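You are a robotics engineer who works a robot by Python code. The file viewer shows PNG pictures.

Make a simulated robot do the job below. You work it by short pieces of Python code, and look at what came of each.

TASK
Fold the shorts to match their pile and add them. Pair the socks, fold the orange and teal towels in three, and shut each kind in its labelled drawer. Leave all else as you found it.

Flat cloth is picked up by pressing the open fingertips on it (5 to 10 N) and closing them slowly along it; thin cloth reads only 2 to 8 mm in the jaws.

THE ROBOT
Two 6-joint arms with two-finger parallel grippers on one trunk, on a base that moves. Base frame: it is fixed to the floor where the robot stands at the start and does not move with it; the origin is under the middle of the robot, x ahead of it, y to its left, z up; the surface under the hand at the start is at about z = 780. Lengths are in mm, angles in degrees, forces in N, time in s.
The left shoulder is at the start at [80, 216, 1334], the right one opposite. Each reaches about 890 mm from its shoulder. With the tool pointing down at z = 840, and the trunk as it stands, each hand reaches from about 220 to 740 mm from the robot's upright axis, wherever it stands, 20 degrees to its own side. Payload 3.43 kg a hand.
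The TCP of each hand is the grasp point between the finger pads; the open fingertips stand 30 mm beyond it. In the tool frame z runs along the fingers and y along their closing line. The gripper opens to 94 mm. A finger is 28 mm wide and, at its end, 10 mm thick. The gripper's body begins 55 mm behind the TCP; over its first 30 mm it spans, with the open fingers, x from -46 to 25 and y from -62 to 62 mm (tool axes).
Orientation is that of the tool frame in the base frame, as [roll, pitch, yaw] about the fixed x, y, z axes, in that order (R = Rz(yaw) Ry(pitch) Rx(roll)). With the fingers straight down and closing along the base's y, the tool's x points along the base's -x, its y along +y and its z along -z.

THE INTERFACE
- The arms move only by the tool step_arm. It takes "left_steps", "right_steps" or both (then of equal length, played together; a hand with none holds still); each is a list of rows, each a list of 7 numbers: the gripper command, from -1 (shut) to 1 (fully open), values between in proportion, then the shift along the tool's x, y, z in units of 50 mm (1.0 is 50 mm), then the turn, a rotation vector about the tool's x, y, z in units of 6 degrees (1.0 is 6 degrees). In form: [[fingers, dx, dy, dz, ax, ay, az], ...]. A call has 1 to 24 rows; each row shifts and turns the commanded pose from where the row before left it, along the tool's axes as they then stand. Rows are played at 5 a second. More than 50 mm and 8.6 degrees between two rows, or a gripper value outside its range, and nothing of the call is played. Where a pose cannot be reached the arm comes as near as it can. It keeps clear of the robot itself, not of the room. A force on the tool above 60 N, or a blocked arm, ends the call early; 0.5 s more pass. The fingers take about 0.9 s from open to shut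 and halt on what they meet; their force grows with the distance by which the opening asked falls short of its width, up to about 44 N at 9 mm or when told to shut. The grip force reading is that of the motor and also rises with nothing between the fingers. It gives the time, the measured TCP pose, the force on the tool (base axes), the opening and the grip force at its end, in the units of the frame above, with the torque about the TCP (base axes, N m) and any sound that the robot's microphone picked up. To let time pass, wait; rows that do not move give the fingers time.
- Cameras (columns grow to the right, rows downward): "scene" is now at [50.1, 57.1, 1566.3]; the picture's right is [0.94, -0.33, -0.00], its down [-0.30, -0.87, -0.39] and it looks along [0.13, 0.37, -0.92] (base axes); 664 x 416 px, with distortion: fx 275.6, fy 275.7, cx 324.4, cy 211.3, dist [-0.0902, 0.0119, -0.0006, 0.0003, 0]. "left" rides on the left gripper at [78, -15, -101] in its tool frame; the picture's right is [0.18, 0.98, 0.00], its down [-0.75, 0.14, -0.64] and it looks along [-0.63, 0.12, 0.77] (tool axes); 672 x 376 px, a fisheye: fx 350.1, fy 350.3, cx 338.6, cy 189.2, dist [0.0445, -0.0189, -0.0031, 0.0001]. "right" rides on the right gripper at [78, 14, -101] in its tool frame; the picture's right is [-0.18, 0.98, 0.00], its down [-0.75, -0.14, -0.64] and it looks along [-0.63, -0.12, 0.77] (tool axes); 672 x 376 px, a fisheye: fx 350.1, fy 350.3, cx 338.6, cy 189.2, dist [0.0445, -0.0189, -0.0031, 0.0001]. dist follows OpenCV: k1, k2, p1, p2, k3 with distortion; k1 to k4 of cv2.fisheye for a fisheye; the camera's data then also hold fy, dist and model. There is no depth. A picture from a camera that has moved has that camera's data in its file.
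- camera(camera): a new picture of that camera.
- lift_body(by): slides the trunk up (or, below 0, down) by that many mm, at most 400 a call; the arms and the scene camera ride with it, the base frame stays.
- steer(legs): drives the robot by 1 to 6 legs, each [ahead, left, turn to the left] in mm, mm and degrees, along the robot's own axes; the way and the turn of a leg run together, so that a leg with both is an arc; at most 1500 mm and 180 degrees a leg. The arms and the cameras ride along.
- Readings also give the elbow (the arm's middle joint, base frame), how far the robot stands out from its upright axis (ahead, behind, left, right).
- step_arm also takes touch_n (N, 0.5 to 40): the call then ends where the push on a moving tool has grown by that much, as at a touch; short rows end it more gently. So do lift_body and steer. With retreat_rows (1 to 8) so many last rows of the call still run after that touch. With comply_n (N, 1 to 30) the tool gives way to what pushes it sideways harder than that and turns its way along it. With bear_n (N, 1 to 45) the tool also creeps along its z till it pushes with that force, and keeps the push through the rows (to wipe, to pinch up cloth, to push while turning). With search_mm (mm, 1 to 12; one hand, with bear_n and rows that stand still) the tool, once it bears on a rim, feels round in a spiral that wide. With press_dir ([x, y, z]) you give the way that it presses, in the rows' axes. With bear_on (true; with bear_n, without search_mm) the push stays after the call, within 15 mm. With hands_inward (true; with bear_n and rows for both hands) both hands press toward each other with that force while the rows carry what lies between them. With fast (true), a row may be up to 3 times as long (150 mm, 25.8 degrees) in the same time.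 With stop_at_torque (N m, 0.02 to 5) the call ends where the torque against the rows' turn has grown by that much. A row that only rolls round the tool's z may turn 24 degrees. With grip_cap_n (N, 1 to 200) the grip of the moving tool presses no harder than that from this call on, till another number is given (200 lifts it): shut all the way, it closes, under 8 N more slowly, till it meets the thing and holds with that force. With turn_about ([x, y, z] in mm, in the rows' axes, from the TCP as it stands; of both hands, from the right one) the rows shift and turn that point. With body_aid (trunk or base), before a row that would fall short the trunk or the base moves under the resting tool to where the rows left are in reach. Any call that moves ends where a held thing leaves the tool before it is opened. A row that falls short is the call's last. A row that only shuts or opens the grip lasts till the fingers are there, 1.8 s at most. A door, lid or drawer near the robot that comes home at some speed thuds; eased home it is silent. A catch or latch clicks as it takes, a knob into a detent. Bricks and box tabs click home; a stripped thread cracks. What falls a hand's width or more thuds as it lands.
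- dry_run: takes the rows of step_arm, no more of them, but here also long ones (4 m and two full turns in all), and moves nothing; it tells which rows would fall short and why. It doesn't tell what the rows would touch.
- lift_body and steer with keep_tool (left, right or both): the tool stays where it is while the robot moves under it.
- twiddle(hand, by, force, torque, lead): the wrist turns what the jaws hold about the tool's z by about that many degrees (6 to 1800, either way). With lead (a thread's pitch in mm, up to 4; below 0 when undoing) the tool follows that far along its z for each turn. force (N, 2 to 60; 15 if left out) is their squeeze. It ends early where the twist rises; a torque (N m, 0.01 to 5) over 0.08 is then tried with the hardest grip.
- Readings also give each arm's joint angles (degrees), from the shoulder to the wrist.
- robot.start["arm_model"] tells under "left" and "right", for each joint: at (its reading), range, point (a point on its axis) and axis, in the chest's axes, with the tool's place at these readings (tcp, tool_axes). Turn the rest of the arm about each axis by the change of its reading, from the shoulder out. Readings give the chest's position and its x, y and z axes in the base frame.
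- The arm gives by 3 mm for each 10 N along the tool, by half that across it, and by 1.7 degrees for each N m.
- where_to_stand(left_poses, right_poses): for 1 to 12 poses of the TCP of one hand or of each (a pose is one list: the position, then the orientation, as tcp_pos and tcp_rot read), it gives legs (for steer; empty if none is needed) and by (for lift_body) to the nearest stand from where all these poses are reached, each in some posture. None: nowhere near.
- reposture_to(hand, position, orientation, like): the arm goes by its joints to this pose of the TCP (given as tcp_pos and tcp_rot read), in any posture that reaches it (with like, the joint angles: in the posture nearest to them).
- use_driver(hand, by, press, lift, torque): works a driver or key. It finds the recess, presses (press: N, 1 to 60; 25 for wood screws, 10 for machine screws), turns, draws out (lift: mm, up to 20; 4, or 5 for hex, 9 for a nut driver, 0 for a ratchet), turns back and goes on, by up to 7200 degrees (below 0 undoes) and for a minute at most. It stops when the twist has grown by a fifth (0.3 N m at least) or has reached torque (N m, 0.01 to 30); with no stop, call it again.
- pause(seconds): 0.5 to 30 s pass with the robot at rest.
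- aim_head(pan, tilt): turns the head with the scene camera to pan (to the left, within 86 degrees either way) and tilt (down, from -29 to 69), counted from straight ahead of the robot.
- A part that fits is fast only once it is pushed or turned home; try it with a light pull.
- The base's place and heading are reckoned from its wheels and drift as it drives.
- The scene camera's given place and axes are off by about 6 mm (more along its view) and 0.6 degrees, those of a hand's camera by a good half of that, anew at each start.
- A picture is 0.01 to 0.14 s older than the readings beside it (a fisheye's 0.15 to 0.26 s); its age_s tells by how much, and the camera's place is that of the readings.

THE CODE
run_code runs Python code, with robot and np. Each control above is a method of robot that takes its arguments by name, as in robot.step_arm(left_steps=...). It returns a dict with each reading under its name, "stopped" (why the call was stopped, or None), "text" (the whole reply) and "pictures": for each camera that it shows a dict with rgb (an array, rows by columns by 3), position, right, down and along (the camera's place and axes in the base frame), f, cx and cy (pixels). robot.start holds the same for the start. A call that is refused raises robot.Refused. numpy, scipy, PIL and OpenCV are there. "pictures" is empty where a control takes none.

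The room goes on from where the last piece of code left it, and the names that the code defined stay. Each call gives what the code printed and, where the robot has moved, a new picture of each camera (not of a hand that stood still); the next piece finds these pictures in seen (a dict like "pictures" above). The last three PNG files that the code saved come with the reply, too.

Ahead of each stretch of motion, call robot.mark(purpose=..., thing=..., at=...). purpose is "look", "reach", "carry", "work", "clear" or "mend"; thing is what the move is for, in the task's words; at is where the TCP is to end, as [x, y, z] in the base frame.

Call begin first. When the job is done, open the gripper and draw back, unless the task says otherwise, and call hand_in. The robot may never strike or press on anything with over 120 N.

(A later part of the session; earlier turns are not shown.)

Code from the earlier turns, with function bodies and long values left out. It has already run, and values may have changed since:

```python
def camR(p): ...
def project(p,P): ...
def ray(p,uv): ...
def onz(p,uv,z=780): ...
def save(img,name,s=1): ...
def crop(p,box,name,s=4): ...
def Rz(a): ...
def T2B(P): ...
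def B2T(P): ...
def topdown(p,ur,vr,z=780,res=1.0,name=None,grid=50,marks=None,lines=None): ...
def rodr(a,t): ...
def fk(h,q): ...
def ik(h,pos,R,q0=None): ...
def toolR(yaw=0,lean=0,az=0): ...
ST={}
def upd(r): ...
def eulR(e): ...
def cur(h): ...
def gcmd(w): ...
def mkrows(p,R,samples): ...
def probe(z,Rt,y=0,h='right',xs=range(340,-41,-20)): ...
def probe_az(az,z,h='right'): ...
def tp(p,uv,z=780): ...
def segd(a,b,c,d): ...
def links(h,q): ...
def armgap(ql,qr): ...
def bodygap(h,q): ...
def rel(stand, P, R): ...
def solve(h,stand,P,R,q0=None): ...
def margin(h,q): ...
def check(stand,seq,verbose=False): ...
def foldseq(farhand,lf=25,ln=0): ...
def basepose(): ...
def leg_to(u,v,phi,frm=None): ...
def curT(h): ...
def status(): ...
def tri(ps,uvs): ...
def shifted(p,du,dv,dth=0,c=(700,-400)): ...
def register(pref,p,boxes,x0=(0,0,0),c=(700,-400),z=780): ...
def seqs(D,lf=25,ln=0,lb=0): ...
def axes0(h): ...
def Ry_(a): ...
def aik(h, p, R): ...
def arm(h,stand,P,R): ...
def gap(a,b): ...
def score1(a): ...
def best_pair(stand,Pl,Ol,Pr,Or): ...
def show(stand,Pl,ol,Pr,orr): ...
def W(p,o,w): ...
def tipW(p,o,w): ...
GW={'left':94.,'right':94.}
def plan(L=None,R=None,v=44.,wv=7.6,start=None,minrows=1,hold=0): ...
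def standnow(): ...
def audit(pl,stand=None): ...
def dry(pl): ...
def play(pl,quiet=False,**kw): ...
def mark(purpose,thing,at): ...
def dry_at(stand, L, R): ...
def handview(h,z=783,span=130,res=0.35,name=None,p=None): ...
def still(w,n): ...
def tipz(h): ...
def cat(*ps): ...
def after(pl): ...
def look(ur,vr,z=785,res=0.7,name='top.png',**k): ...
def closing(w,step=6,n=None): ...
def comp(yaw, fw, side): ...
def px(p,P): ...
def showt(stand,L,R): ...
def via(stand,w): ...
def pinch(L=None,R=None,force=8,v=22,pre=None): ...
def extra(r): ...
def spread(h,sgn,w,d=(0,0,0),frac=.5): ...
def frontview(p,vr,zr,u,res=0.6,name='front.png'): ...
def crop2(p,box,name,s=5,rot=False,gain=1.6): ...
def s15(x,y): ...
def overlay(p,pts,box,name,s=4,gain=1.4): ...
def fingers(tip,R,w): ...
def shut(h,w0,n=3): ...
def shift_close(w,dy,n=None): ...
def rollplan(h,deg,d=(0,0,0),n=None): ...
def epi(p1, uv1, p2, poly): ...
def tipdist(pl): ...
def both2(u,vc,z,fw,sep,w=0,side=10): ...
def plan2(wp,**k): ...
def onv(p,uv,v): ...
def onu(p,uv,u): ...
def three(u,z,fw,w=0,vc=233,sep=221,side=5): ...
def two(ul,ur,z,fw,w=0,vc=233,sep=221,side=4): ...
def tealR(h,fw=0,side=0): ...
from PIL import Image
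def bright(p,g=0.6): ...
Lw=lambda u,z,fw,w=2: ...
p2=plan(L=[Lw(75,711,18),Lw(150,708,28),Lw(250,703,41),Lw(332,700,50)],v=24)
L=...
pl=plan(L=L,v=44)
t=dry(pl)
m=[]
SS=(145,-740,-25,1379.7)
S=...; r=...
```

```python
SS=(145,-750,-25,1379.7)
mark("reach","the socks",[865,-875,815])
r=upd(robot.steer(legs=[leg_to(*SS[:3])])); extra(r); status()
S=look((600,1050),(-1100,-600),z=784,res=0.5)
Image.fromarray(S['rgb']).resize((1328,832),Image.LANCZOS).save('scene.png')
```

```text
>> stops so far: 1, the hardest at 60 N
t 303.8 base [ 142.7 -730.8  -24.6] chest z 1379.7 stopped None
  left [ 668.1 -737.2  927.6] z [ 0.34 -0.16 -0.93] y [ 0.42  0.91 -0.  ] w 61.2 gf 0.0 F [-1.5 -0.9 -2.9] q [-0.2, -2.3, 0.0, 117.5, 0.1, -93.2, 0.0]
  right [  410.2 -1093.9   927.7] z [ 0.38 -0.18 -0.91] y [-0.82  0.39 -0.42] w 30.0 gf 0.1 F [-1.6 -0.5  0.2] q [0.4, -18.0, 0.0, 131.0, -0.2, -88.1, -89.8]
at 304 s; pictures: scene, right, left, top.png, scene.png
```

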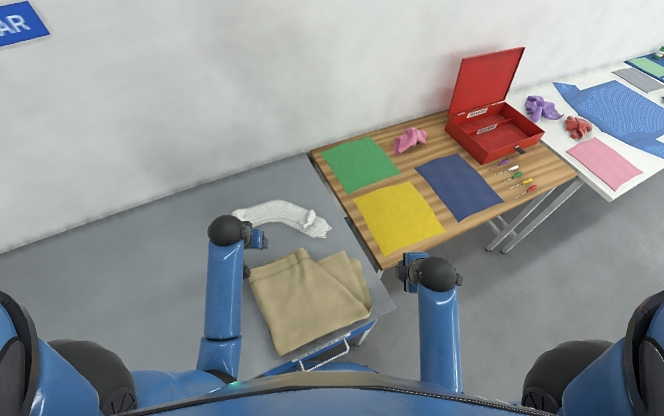

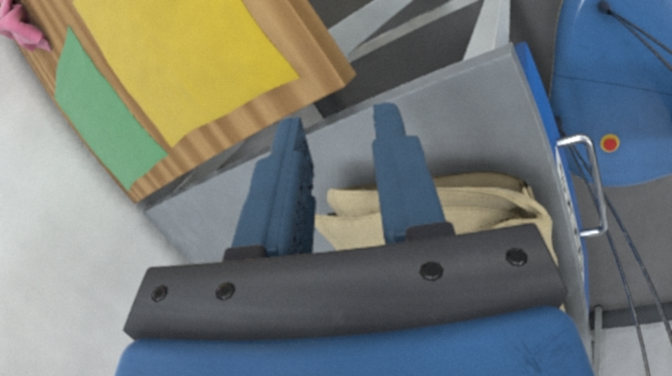

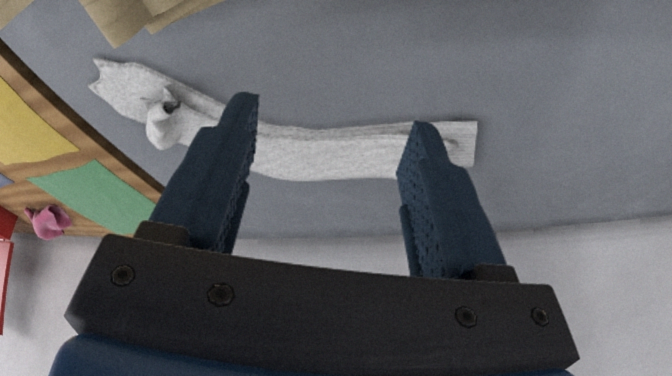

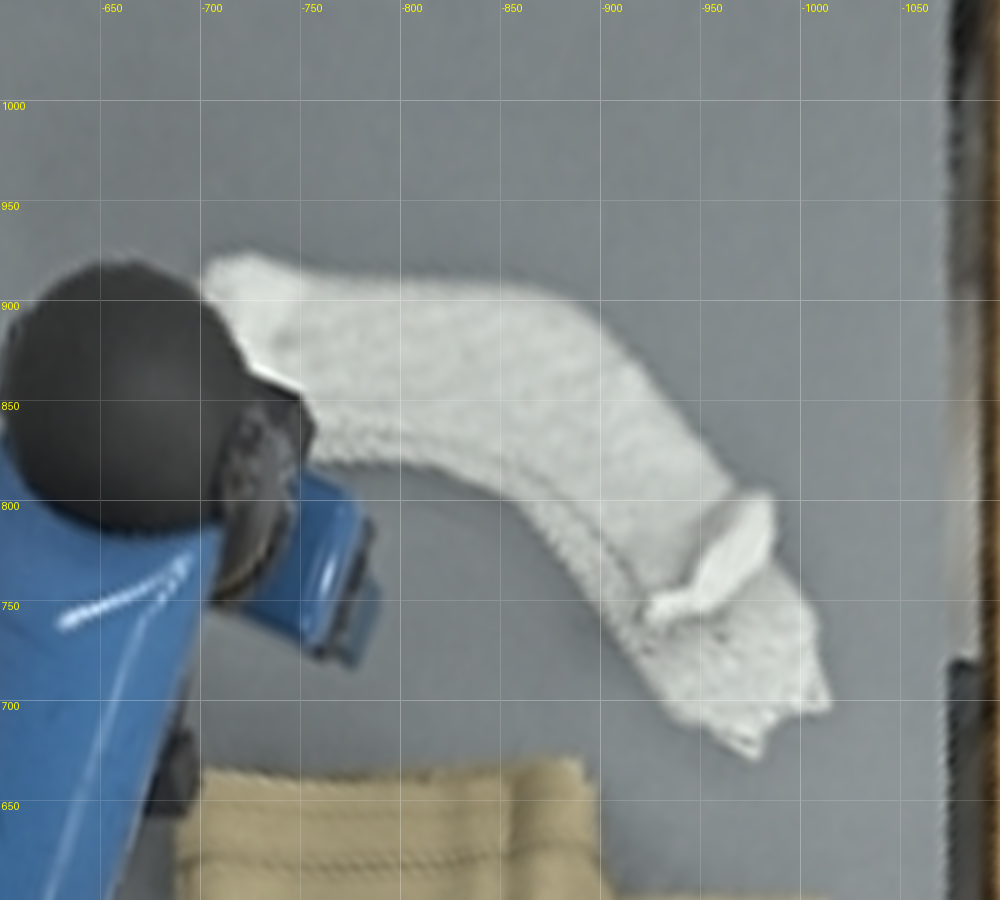

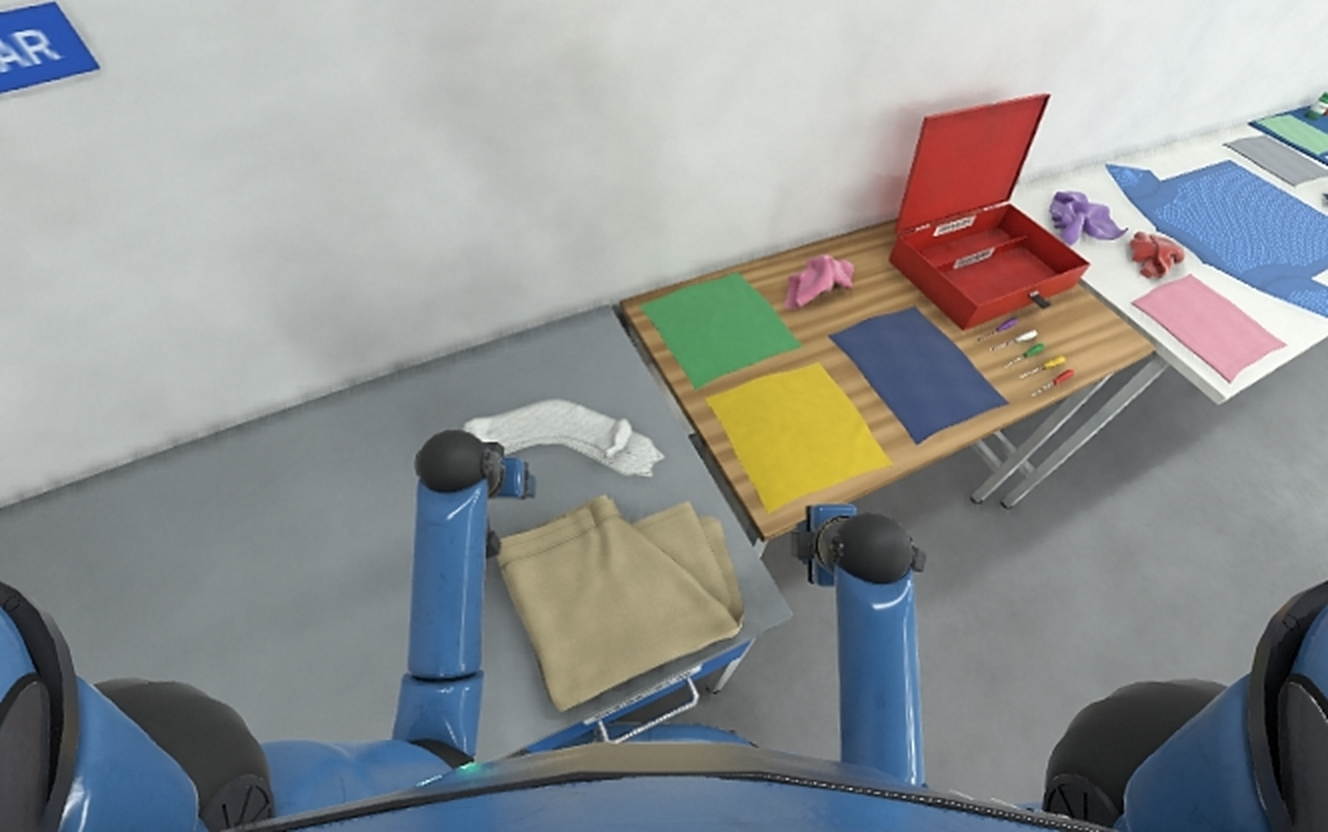

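```python
for ln in(14,17,20): showt(standnow(),tipW([855,-869,780],toolR(-25,ln,-25),56),None)
RS=toolR(-25,17,-25)
w=tipW([855,-869,815],RS,56)
pl=plan(L=[tipW([790,-820,872],toolR(-25,19,-25),58),w],v=40); print(audit(pl)); t=dry(pl); print(t)
if 'every row' in t:
    mark("reach","the socks",w[0])
    r=play(pl); print(tipz('left'))
    p=handview('left',z=785,span=150,res=0.35)
```

```text
L q[-4, 46, 0, 24, -1, -56, 5] over -3 mg 21 body 192 elb 1153 | R - | gap 
L q[-5, 40, 0, 33, -1, -57, 5] over -11 mg 31 body 177 elb 1128 | R - | gap 
L q[-5, 37, 0, 39, -2, -56, 5] over -18 mg 37 body 165 elb 1111 | R - | gap 
(8, {'over': -30, 'mg': 21, 'body': 54, 'elb': 1017, 'gap': 314})
every row is in reach
  >> stops so far: 1, the hardest at 60 N
t 305.9 base [ 142.7 -731.3  -24.6] chest z 1379.7 stopped None
  left [ 847.2 -866.7  843.9] z [ 0.27 -0.12 -0.96] y [0.42 0.91 0.  ] w 55.2 gf 0.1 F [-0.4 -1.3 -0.7] q [-4.5, 37.1, 0.0, 46.3, -1.4, -66.3, 4.6]
  right [  410.2 -1095.2   927.2] z [ 0.38 -0.18 -0.91] y [-0.82  0.39 -0.42] w 30.0 gf 0.0 F [-0.9  0.   0.3] q [0.3, -18.0, 0.0, 131.0, -0.2, -88.0, -89.8]
[ 855.3 -870.4  815.2]
at 306 s; pictures: scene, left, left_top.png
```

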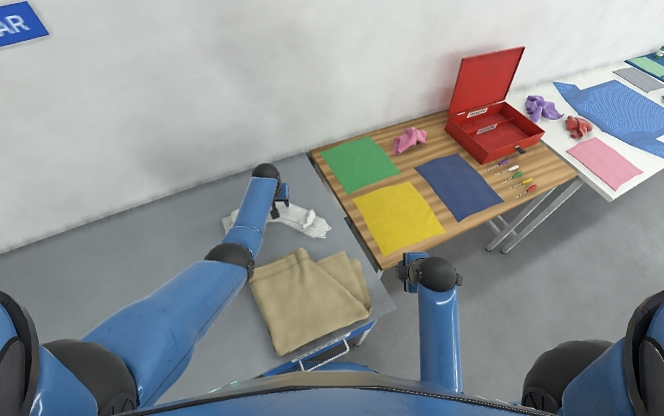

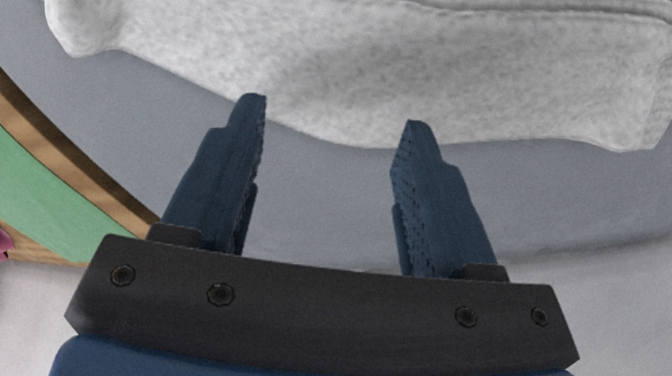

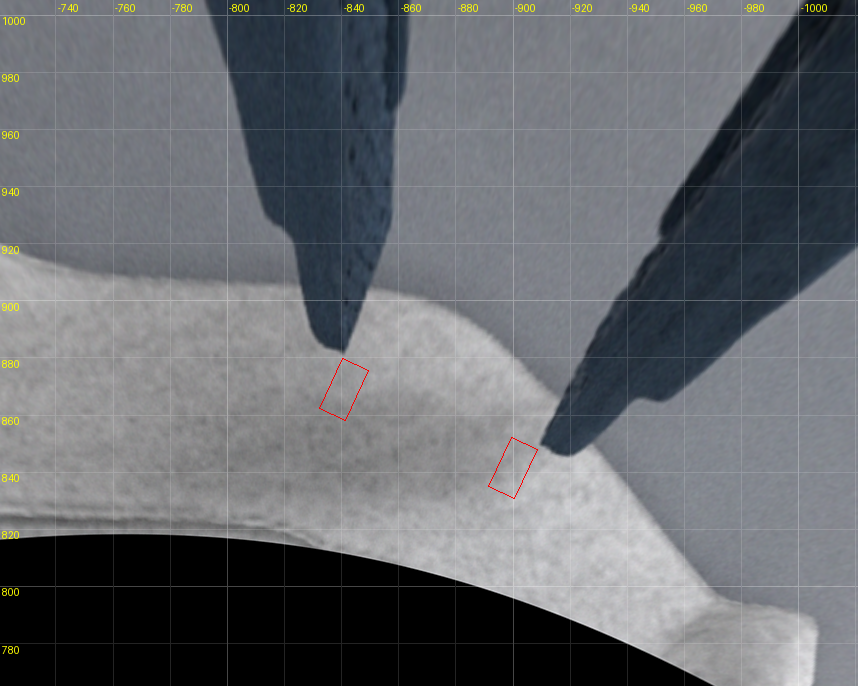

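```python
w=tipW([849,-865,793],RS,56)
mark("reach","the socks",w[0])
r=pinch(L=[w],force=9)
p=robot.camera(camera='left')['pictures']['left']
Image.fromarray(p['rgb'][:250,150:550]).resize((1200,750),Image.LANCZOS).save('hands.png')
S=look((650,1050),(-1100,-600),z=784,res=0.5)
```

```text
(3, {'over': -24, 'mg': 41, 'body': 164, 'elb': 1110, 'gap': 314})
  >> stops so far: 1, the hardest at 60 N
  >> stops so far: 1, the hardest at 60 N
t 311.9 base [ 142.8 -731.2  -24.6] chest z 1379.7 stopped None
  left [ 845.2 -863.6  816. ] z [ 0.27 -0.12 -0.96] y [0.42 0.91 0.01] w 6.6 gf 25.7 F [-0.9 -0.8  8.8] q [-4.4, 39.1, 0.0, 37.3, -1.6, -59.4, 4.4]
  right [  409.4 -1094.9   927.7] z [ 0.38 -0.18 -0.91] y [-0.82  0.39 -0.42] w 30.0 gf 0.0 F [-1.1  0.   0.8] q [0.3, -18.0, 0.0, 131.0, -0.2, -88.0, -89.8]
[array([ 853.3, -867.2,  787.3])]
at 312 s; pictures: scene, left, hands.png, top.png
```

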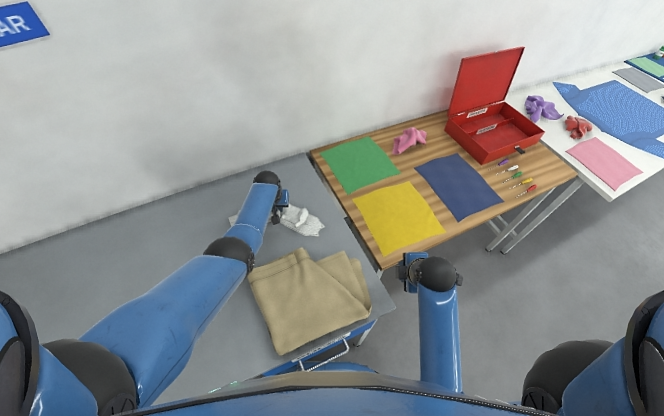

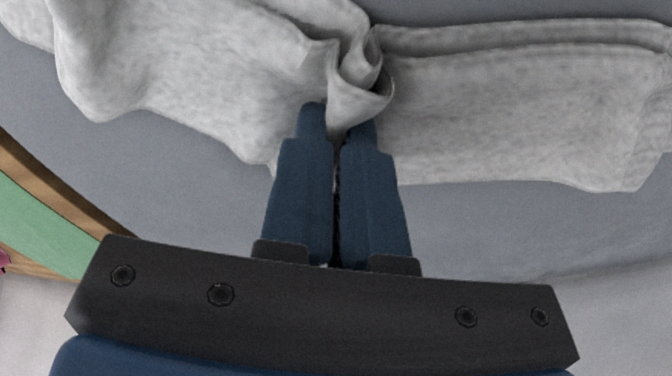

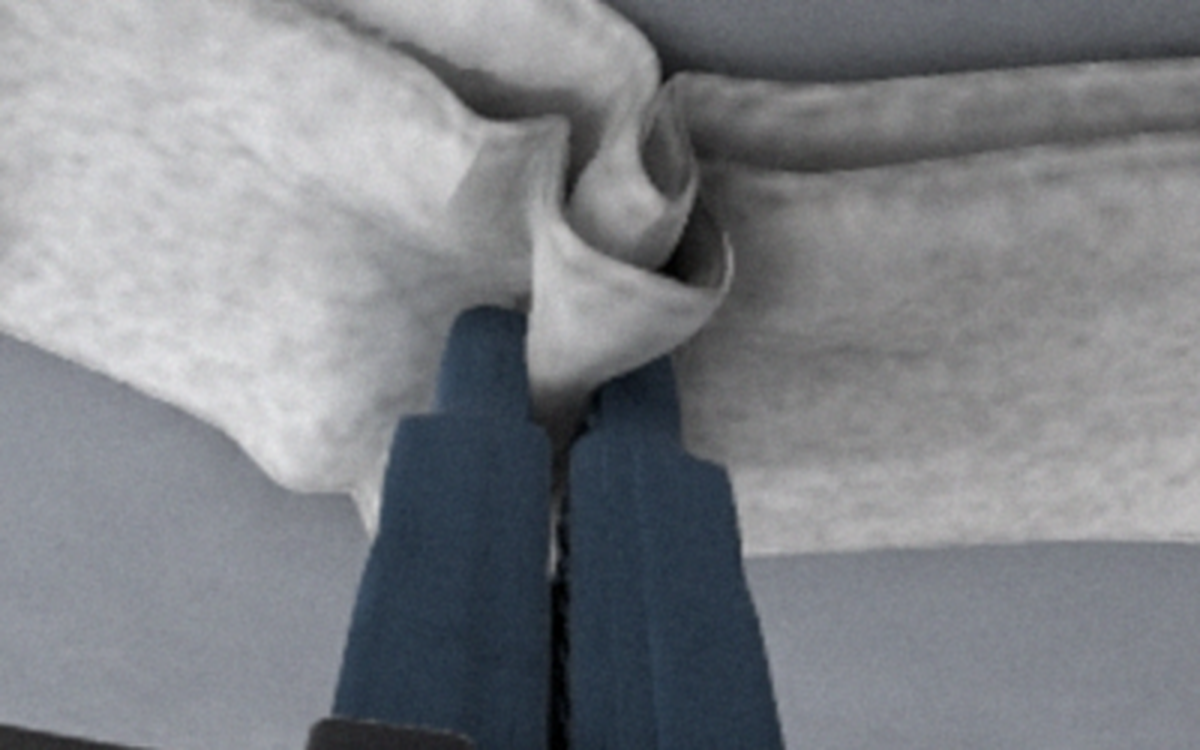

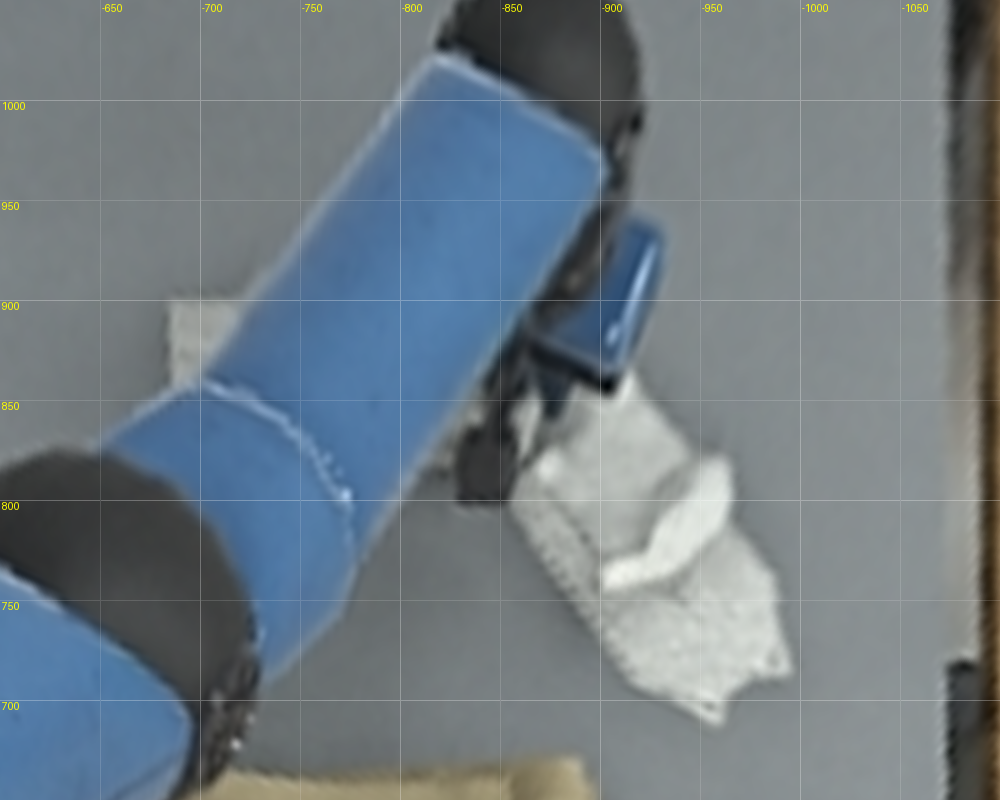

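```python
L=[tipW([853,-867,830],toolR(-25,17,-25),0),tipW([845,-863,950],toolR(-25,20,-25),0),tipW([790,-835,1060],toolR(-25,30,-25),0)]
pl=plan(L=L,v=30); print(audit(pl)); t=dry(pl); print(t)
if 'every row' in t:
    mark("carry","the socks",[270,-720,640])
    r=play(pl); print(tipz('left'))
    S=robot.camera(camera='scene')['pictures']['scene']; pR=robot.camera(camera='right')['pictures']['right']
    Image.fromarray(S['rgb'][80:330,150:400]).resize((1000,1000),Image.LANCZOS).save('scene.png')
```

```text
(11, {'over': -26, 'mg': 10, 'body': 123, 'elb': 1065, 'gap': 315})
every row is in reach
  >> stops so far: 1, the hardest at 60 N
t 314.6 base [ 142.7 -731.3  -24.6] chest z 1379.7 stopped None
  left [ 776.4 -826.6 1081. ] z [ 0.45 -0.21 -0.87] y [ 0.42  0.91 -0.01] w 6.6 gf 25.5 F [-1.1 -0.2 -0.9] q [-4.7, 24.4, 0.0, 109.6, -1.9, -104.5, 3.4]
  right [  410.2 -1095.2   927.4] z [ 0.38 -0.18 -0.91] y [-0.82  0.39 -0.42] w 30.0 gf 0.0 F [-0.9 -0.2  0.4] q [0.4, -18.0, 0.0, 131.0, -0.2, -88.1, -89.8]
[ 789.7 -833.  1054.9]
at 316 s; pictures: scene, left, scene.png
```

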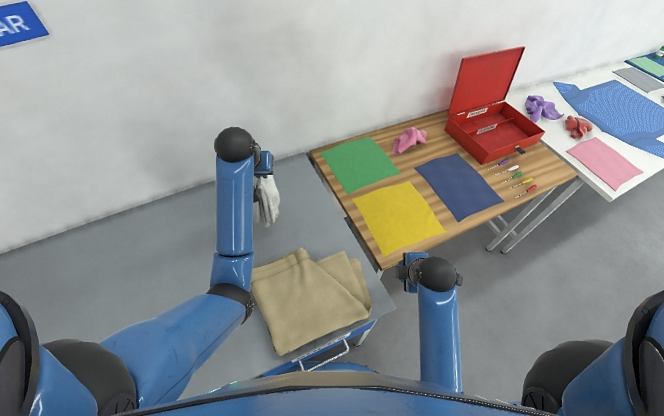

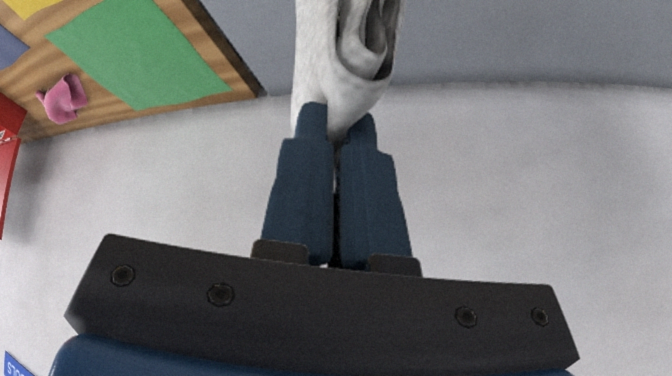

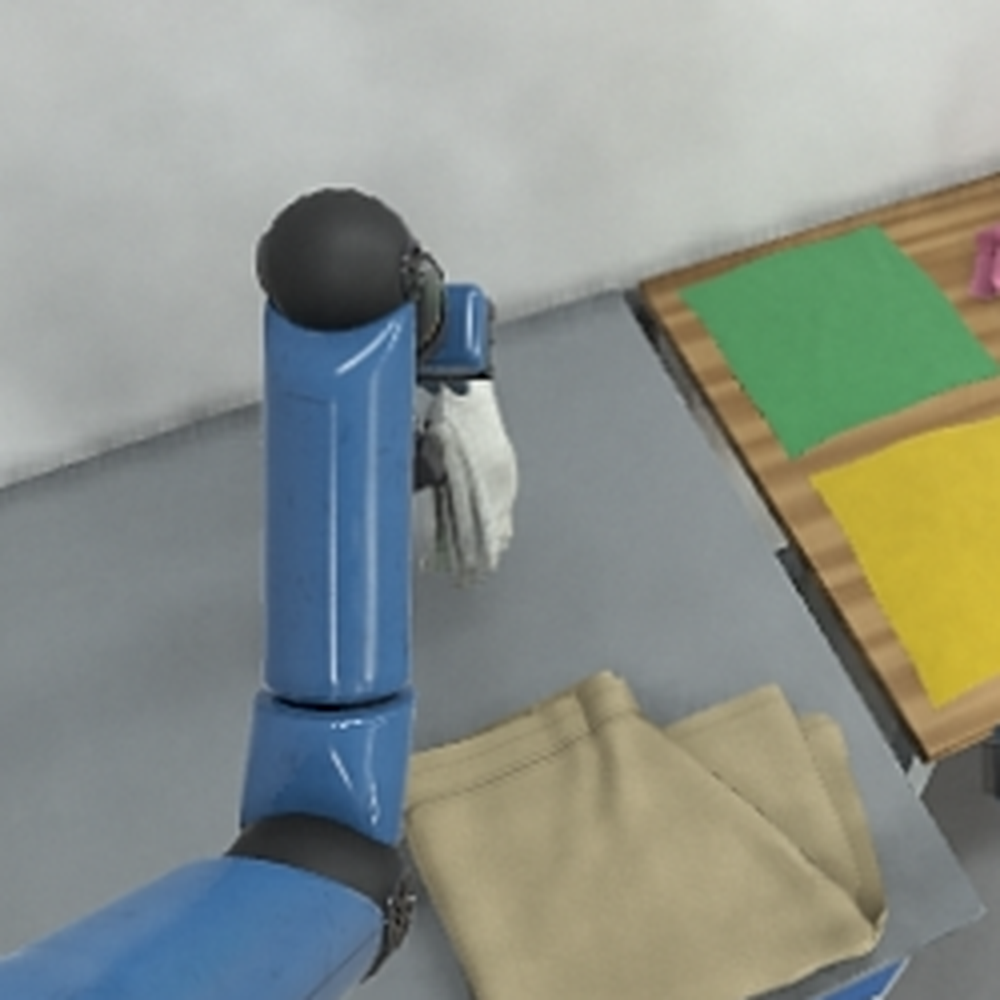

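```python
for z in(830,850,870,890): print(z,tp(S,[(266,226)],z).round())
topdown(S,(250,450),(-1050,-600),z=632,res=0.5,name='top.png')
b=basepose(); print(b)
def Hw(u,v=-836,z=632,ln=45,w=28):
    R=comp(90,ln,0); return tipW(np.array([u,v,z])+16*R[:,2],R,w)
for back in(260,280,300):
    s=(b[0]-back*np.cos(np.radians(b[2])),b[1]-back*np.sin(np.radians(b[2])),b[2],1379.7); print(np.round(s))
    Lh=tipW([430,-680,1050],toolR(-25,32,-25),0)
    for u in(327,200,70): showt(s,Lh,Hw(u))
    for tips,o in(((265,-900,820),(0,12,-45)),((265,-880,770),(0,12,-45)),((265,-720,606),(0,10,-45))):
        showt(s,tipW(tips,toolR(*o),0),Hw(70))
```

```text
830 [[ 772. -802.  830.]]
850 [[ 759. -802.  850.]]
870 [[ 745. -801.  870.]]
890 [[ 732. -800.  890.]]
[ 142.71479204 -731.27995879  -24.6       ]
[ -94. -623.  -25. 1380.]
L q[-9, 6, 0, 136, -5, -110, 6] over -357 mg 5 body 60 elb 1022 | R q[-28, 5, 0, 45, -28, -5, -60] over -26 mg 42 body 39 elb 1021 | gap 266
L q[-9, 6, 0, 136, -5, -110, 6] over -357 mg 5 body 60 elb 1022 | R q[-31, -16, 0, 65, -41, -6, -45] over -70 mg 50 body 46 elb 1020 | gap 308
L q[-9, 6, 0, 136, -5, -110, 6] over -357 mg 5 body 60 elb 1022 | R q[-57, -31, 0, 72, -87, -22, 20] over -90 mg 35 body 33 elb 1049 | gap 321
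L q[-44, 13, 0, 86, -5, -88, 68] over -137 mg 26 body 21 elb 1034 | R q[-57, -31, 0, 72, -87, -22, 20] over -90 mg 35 body 33 elb 1049 | gap 208
L q[-43, 10, 0, 81, -5, -80, 68] over -119 mg 34 body 22 elb 1029 | R q[-57, -31, 0, 72, -87, -22, 20] over -90 mg 35 body 33 elb 1049 | gap 172
L q[-29, -3, 0, 65, -2, -53, 55] over -71 mg 62 body 37 elb 1016 | R q[-57, -31, 0, 72, -87, -22, 20] over -90 mg 35 body 33 elb 1049 | gap 113
[-112. -615.  -25. 1380.]
L q[-9, 8, 0, 132, -5, -109, 6] over -339 mg 6 body 67 elb 1026 | R q[-26, 8, 0, 40, -19, -3, -70] over -19 mg 37 body 45 elb 1026 | gap 260
L q[-9, 8, 0, 132, -5, -109, 6] over -339 mg 6 body 67 elb 1026 | R q[-27, -13, 0, 63, -19, -6, -69] over -66 mg 52 body 48 elb 1018 | gap 306
L q[-9, 8, 0, 132, -5, -109, 6] over -339 mg 6 body 67 elb 1026 | R q[-35, -29, 0, 72, -104, -7, 21] over -89 mg 36 body 42 elb 1045 | gap 321
L q[-42, 15, 0, 83, -4, -87, 66] over -125 mg 27 body 25 elb 1040 | R q[-35, -29, 0, 72, -104, -7, 21] over -89 mg 36 body 42 elb 1045 | gap 208
L q[-41, 13, 0, 78, -4, -79, 66] over -108 mg 35 body 26 elb 1034 | R q[-35, -29, 0, 72, -104, -7, 21] over -89 mg 36 body 42 elb 1045 | gap 172
L q[-28, 0, 0, 62, -2, -52, 53] over -62 mg 60 body 38 elb 1017 | R q[-35, -29, 0, 72, -104, -7, 21] over -89 mg 36 body 42 elb 1045 | gap 113
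[-130. -606.  -25. 1380.]
L q[-8, 11, 0, 129, -4, -108, 5] over -320 mg 7 body 74 elb 1031 | R q[-25, 13, 0, 33, 3, -1, -93] over -10 mg 30 body 54 elb 1035 | gap 255
L q[-8, 11, 0, 129, -4, -108, 5] over -320 mg 7 body 74 elb 1031 | R q[-24, -11, 0, 61, 1, -6, -91] over -60 mg 55 body 43 elb 1016 | gap 303
L q[-8, 11, 0, 129, -4, -108, 5] over -320 mg 7 body 74 elb 1031 | R q[-24, -27, 0, 71, 164, -1, 105] over -87 mg 0 body 49 elb 1040 | gap 321
L q[-40, 18, 0, 79, -4, -86, 65] over -113 mg 28 body 31 elb 1046 | R q[-24, -27, 0, 71, 164, -1, 105] over -87 mg 0 body 49 elb 1040 | gap 208
L q[-39, 15, 0, 74, -4, -78, 64] over -96 mg 36 body 31 elb 1039 | R q[-24, -27, 0, 71, 164, -1, 105] over -87 mg 0 body 49 elb 1040 | gap 172
L q[-26, 3, 0, 58, -1, -52, 51] over -54 mg 56 body 40 elb 1020 | R q[-24, -27, 0, 71, 164, -1, 105] over -87 mg 0 body 49 elb 1040 | gap 113
at 316 s; pictures: top.png
```

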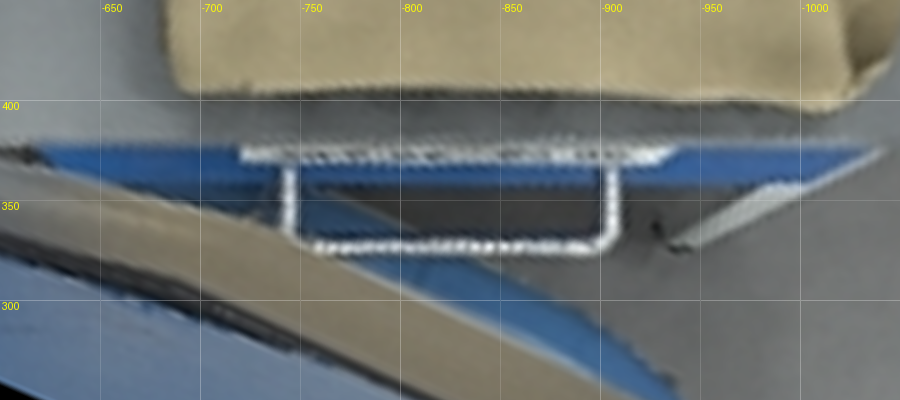

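```python
L=[tipW([755,-822,1080],toolR(-25,35,-25),0),tipW([655,-800,1082],toolR(-25,40,-25),0)]
pl=plan(L=L,v=30); print(audit(pl)); t=dry(pl); print(t)
s=(b[0]-280*np.cos(np.radians(b[2])),b[1]-280*np.sin(np.radians(b[2])),b[2],1379.7)
for u in(327,200,70): showt(s,None,Hw(u,v=-835,ln=30,w=24))
if 'every row' in t:
    r=play(pl); print(tipz('left'))
    r=upd(robot.steer(legs=[[-280,0,0]])); extra(r); status(); print(tipz('left'),tipz('right'))
    S=look((200,500),(-1100,-550),z=632,res=0.55)
    Image.fromarray(S['rgb'][120:370,180:430]).resize((1000,1000),Image.LANCZOS).save('scene.png')
```

```text
(6, {'over': -252, 'mg': 5, 'body': 52, 'elb': 1020, 'gap': 284})
every row is in reach
L - | R q[-26, 11, 0, 45, -2, -26, -87] over -27 mg 42 body 48 elb 1030 | gap 
L - | R q[-27, -11, 0, 70, -2, -29, -86] over -84 mg 54 body 45 elb 1017 | gap 
L - | R q[-30, -28, 0, 81, -7, -23, -78] over -118 mg 37 body 46 elb 1043 | gap 
  >> stops so far: 1, the hardest at 60 N
t 317.4 base [ 142.7 -731.3  -24.6] chest z 1379.7 stopped None
  left [ 638.4 -792.1 1104.9] z [ 0.58 -0.27 -0.77] y [0.42 0.91 0.  ] w 6.6 gf 25.7 F [ 0.   0.  -0.8] q [-13.4, 4.2, 0.0, 141.5, -8.8, -106.4, 7.6]
  right [  410.5 -1095.3   927.2] z [ 0.38 -0.18 -0.91] y [-0.82  0.39 -0.42] w 30.0 gf 0.0 F [-0.9 -0.8 -0.3] q [0.4, -18.0, 0.0, 131.0, -0.2, -88.1, -89.8]
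[ 655.9 -800.1 1081.9]
  >> stops so far: 1, the hardest at 60 N
t 320.2 base [-112.9 -615.7  -24.7] chest z 1379.7 stopped None
  left [ 386.8 -679.3 1105.2] z [ 0.58 -0.27 -0.77] y [0.42 0.91 0.  ] w 6.6 gf 25.4 F [-0.7  0.1 -0.9] q [-13.3, 4.3, 0.0, 141.4, -8.8, -106.5, 7.5]
  right [ 157.4 -981.4  927.5] z [ 0.38 -0.18 -0.91] y [-0.82  0.39 -0.42] w 30.0 gf 0.0 F [-0.4 -0.4  0.8] q [0.3, -18.0, 0.0, 131.0, -0.2, -88.0, -89.8]
[ 404.2 -687.5 1082.2] [ 168.8 -986.9  900.3]
at 320 s; pictures: scene, right, left, top.png, scene.png
```

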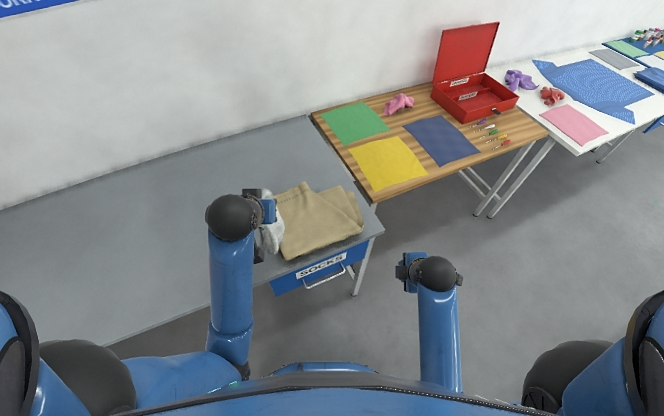

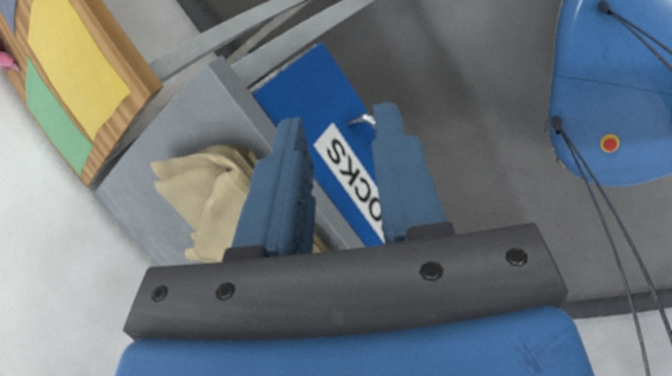

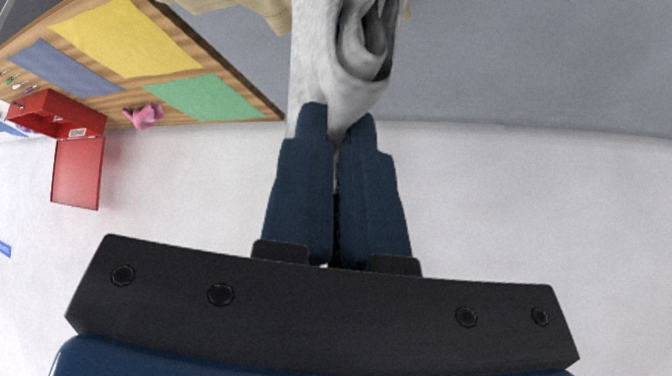

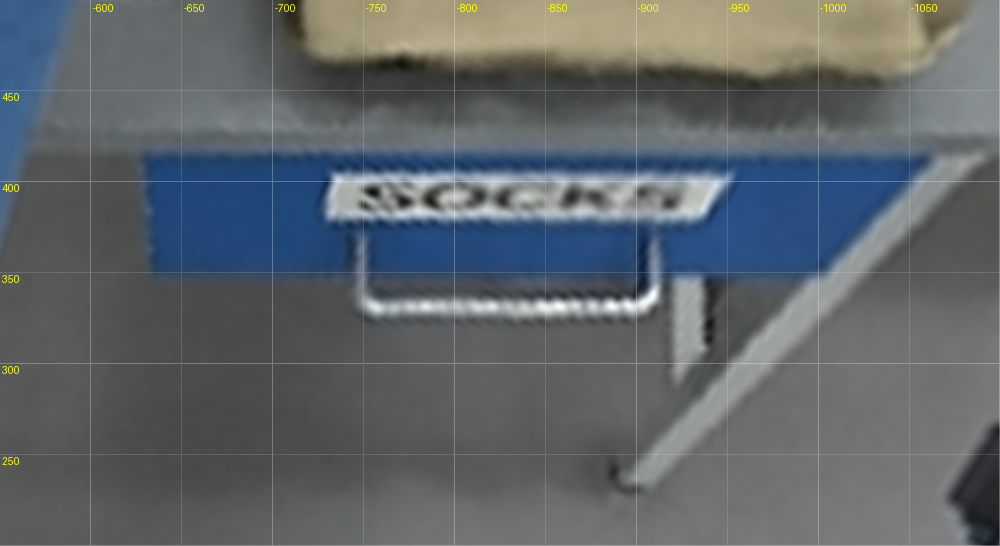

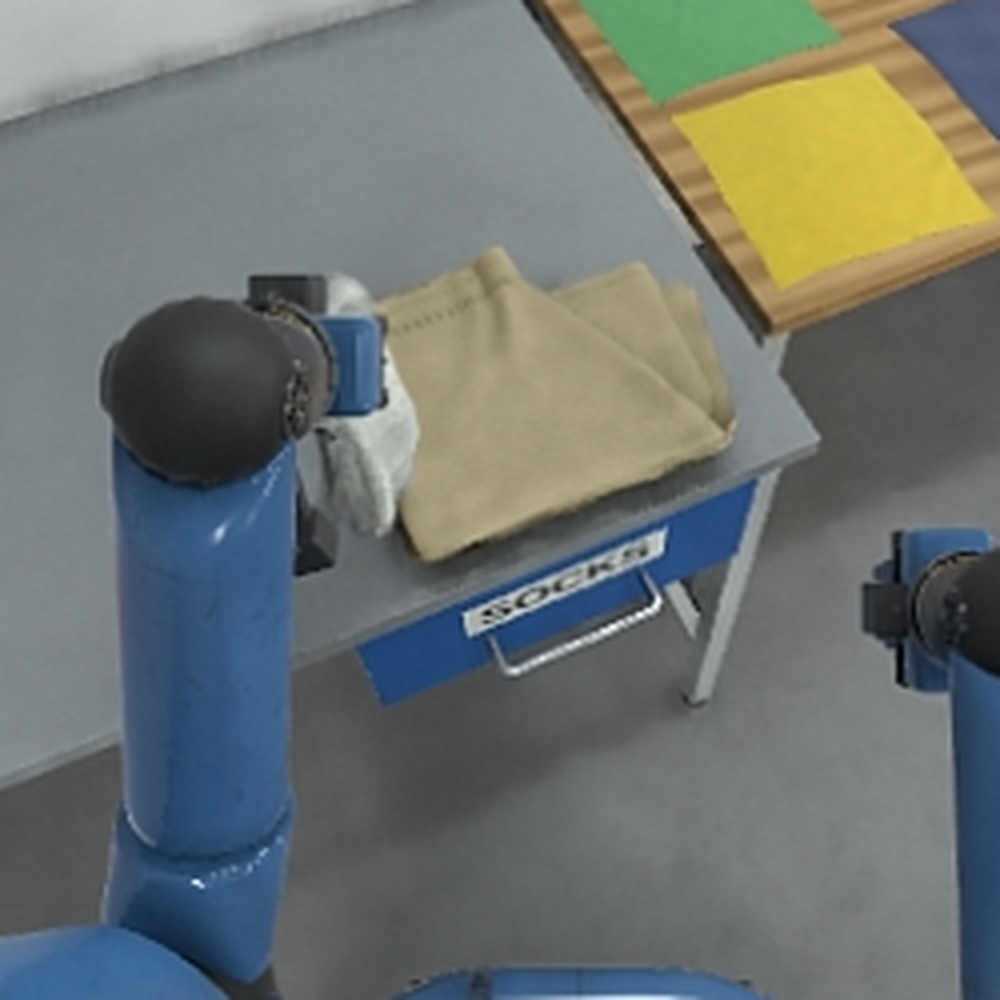

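```python
RH=comp(90,30,0)
pre=tipW(np.array([329,-835,632])-30*RH[:,2],RH,26)
pl=plan(R=[tipW([245,-875,755],Rz(np.radians(-8))@comp(90,28,0),28),pre],v=44); print(audit(pl)); t=dry(pl); print(t)
if 'every row' in t:
    mark("reach","the SOCKS drawer",Hw(329,v=-835,ln=30)[0])
    r=play(pl); print(tipz('right'))
    pR=robot.camera(camera='right')['pictures']['right']; S=robot.camera(camera='scene')['pictures']['scene']
    Image.fromarray(pR['rgb']).resize((1344,752),Image.LANCZOS).save('hands.png')
    Image.fromarray(S['rgb'][220:320,270:370]).resize((1000,1000),Image.LANCZOS).save('scene.png')
```

```text
(9, {'over': -71, 'mg': 18, 'body': 29, 'elb': 1015, 'gap': 233})
every row is in reach
  >> stops so far: 1, the hardest at 60 N
t 322.6 base [-112.6 -615.8  -24.7] chest z 1379.7 stopped None
  left [ 387.6 -679.7 1104.9] z [ 0.58 -0.27 -0.77] y [0.42 0.91 0.  ] w 6.6 gf 25.1 F [-1.4 -0.2 -1.6] q [-13.3, 4.3, 0.0, 141.4, -8.8, -106.5, 7.5]
  right [ 300.1 -835.1  684.1] z [ 0.5  -0.   -0.87] y [-0.87  0.   -0.5 ] w 27.0 gf 0.1 F [0.1 0.1 0.7] q [-27.0, 1.6, 0.0, 65.7, -2.2, -37.4, -86.3]
[ 315.1 -835.2  658.1]
at 323 s; pictures: scene, right, hands.png, scene.png
```

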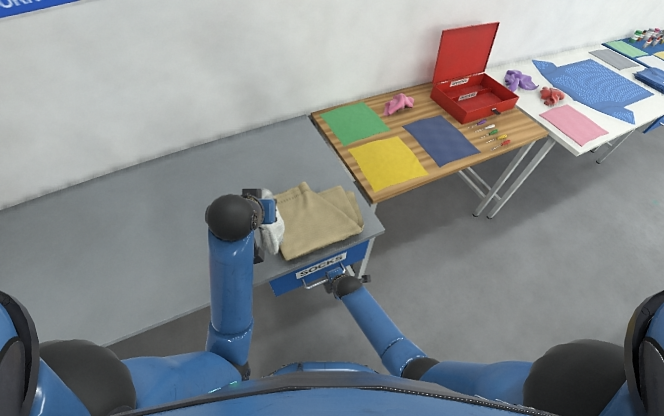

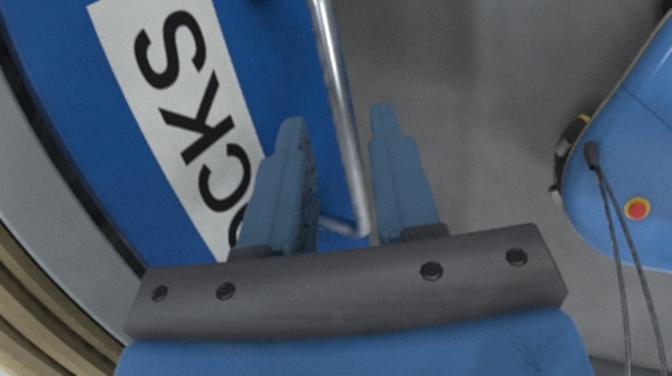

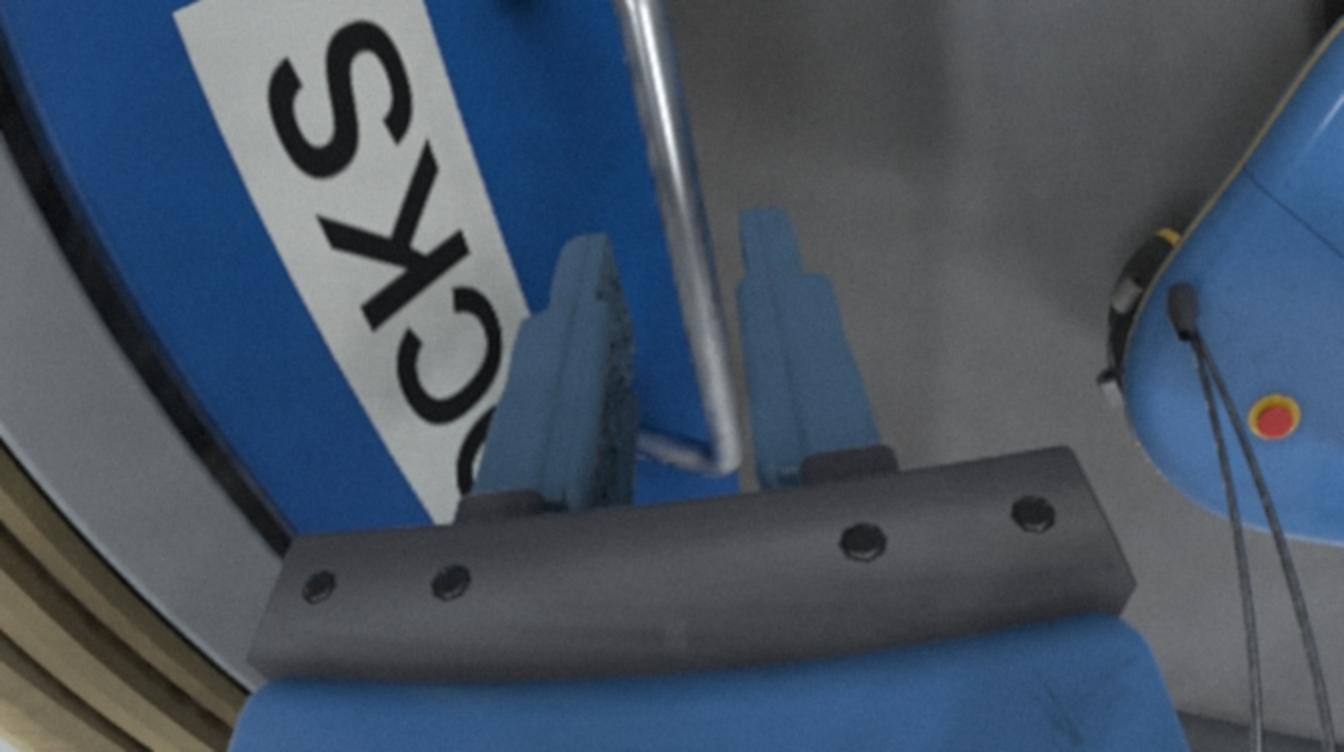

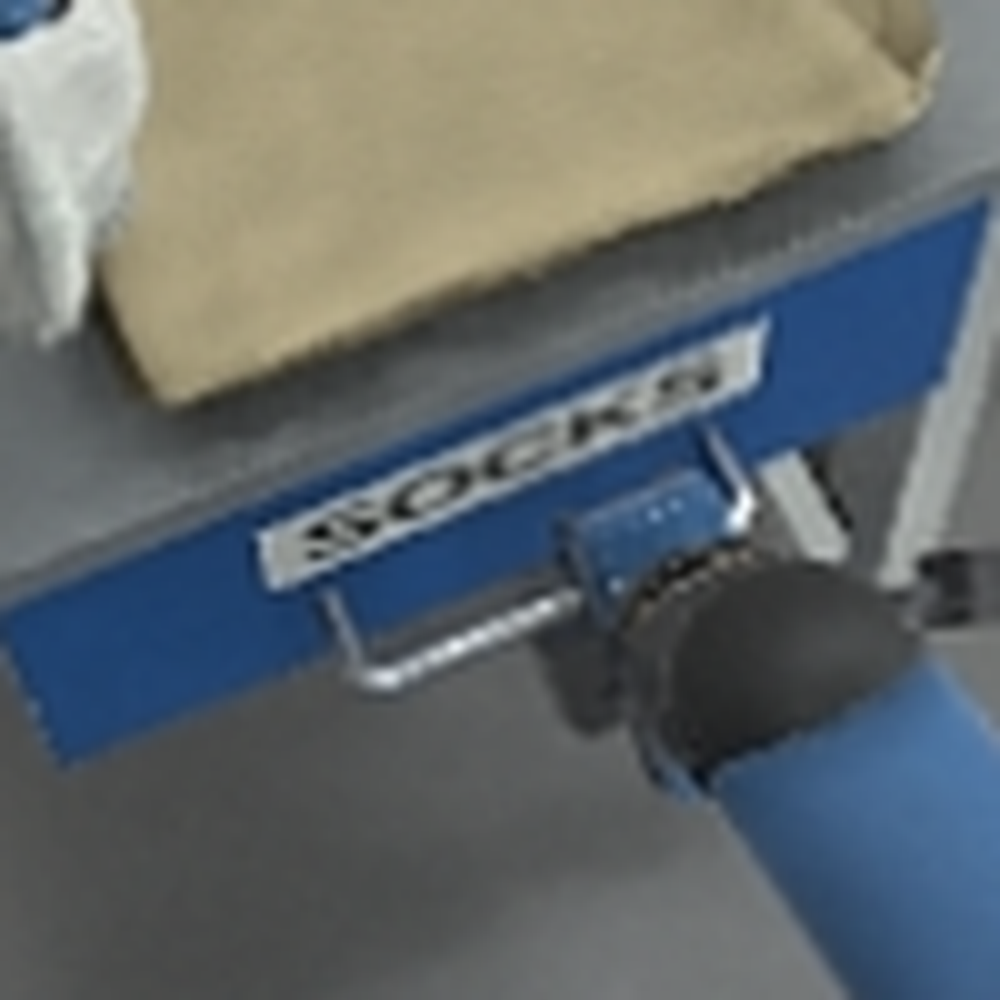

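```python
P,Rr=curT('right')
for z in(626,632,638):
    q=tp(pR,[(320,5),(337,90),(352,170),(362,225)],z); print(z,q.round(1).tolist(),[(Rr.T@(x-P)).round(1).tolist() for x in q[1:3]])
print(tri([pR,S],[(363,233),(307.3,287.9)]))
print(tri([pR,S],[(88,8),(346.0,251.6)]))
# bar width in the picture
for y in(20,60,100): print(y,pR['rgb'][y,305:360,0].tolist())
```

```text
626 [[332.8, -885.1, 626.0], [333.4, -840.5, 626.0], [334.4, -788.0, 626.0], [335.4, -740.1, 626.0]] [[5.1, 0.2, 67.0], [-47.4, -0.7, 67.3]]
632 [[328.6, -886.2, 632.0], [329.2, -843.6, 632.0], [330.2, -793.4, 632.0], [331.1, -747.6, 632.0]] [[8.2, 0.8, 59.7], [-42.0, -0.0, 60.0]]
638 [[324.5, -887.4, 638.0], [325.1, -846.7, 638.0], [326.0, -798.8, 638.0], [326.9, -755.0, 638.0]] [[11.3, 1.4, 52.5], [-36.6, 0.6, 52.7]]
(array([ 326.37598407, -750.76751841,  640.72375564]), [array([-1.3, -0.2]), array([0.1, 0.2])])
(array([ 367.94368187, -922.59369626,  713.68111309]), [array([-7.8, -9.1]), array([-1. ,  0.7])])
20 [20, 19, 21, 21, 26, 32, 49, 68, 79, 85, 90, 96, 112, 141, 157, 156, 146, 162, 209, 247, 253, 222, 169, 127, 103, 90, 85, 82, 73, 67, 62, 61, 62, 64, 64, 65, 67, 66, 65, 64, 66, 66, 66, 68, 67, 69, 69, 67, 66, 69, 68, 69, 66, 66, 67]
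60 [20, 21, 19, 18, 20, 22, 21, 22, 21, 23, 19, 20, 23, 32, 47, 62, 73, 78, 79, 79, 81, 91, 103, 108, 117, 147, 196, 229, 236, 206, 158, 112, 89, 80, 73, 64, 54, 50, 53, 60, 68, 71, 73, 76, 76, 76, 77, 77, 75, 75, 75, 76, 75, 75, 75]
100 [20, 19, 21, 22, 23, 22, 23, 23, 20, 20, 21, 21, 21, 21, 20, 21, 20, 21, 21, 20, 21, 27, 40, 50, 59, 65, 73, 81, 79, 74, 74, 78, 86, 96, 114, 130, 127, 113, 98, 85, 78, 71, 62, 53, 47, 49, 58, 69, 80, 83, 83, 84, 83, 82, 83]
at 323 s; pictures: none, as the robot has not moved
```

```python
P,Rr=curT('right')
g=(P+Rr[:,2]*43+Rr[:,1]*0.6,Rr,26.)
pl=plan(R=[g],v=22)
rows=pl['right'][0]+[[-1,0,0,0,0,0,0]]
r=upd(robot.step_arm(right_steps=rows)); GW['right']=0; extra(r); status(); print(tipz('right'))
if not r['stopped'] and ST['right_gripper_width']>6:
    P,Rr=curT('right'); G0=P.copy()
    pl=plan(R=[(P+np.array([-255,0,0]),Rr,0.)],v=26); print(audit(pl)); t=dry(pl); print(t)
    if 'every row' in t:
        mark("work","the SOCKS drawer",pl['right'][1][-1][0])
        r=play(pl,comply_n=8); print(tipz('right'),curT('right')[0]-G0)
        S=look((0,450),(-1100,-550),z=586,res=0.55)
```

```text
>> stops so far: 1, the hardest at 60 N
t 324.5 base [-112.6 -615.8  -24.7] chest z 1379.7 stopped None
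  left [ 387.6 -679.6 1104.9] z [ 0.58 -0.27 -0.77] y [0.42 0.91 0.  ] w 6.6 gf 25.6 F [-0.7 -0.7 -0.5] q [-13.3, 4.3, 0.0, 141.4, -8.8, -106.4, 7.5]
  right [ 322.3 -835.   647.3] z [ 0.5  -0.   -0.87] y [-0.87 -0.   -0.5 ] w 11.7 gf 43.6 F [1.8 0.6 3.3] q [-26.9, 10.5, 0.0, 46.2, -2.9, -26.6, -85.8]
[ 337.3 -835.1  621.3]
(11, {'over': -35, 'mg': 37, 'body': 38, 'elb': 1015, 'gap': 255})
every row is in reach
  >> stops so far: 1, the hardest at 60 N
t 327.1 base [-112.8 -615.8  -24.7] chest z 1379.8 stopped None
  left [ 388.  -679.7 1104.6] z [ 0.58 -0.27 -0.77] y [0.42 0.91 0.  ] w 6.6 gf 25.4 F [-0.2 -1.1 -1.5] q [-13.3, 4.3, 0.0, 141.4, -8.7, -106.4, 7.5]
  right [  70.5 -834.8  647.6] z [ 0.51 -0.01 -0.86] y [-0.86 -0.01 -0.51] w 11.7 gf 44.5 F [ 9.7 -1.1  2.3] q [-32.8, -28.2, 0.0, 81.7, -11.1, -23.5, -73.3]
[  85.8 -835.   621.8] [-2.51800913e+02  1.73223684e-01  3.00000000e-01]
at 327 s; pictures: scene, right, top.png
```

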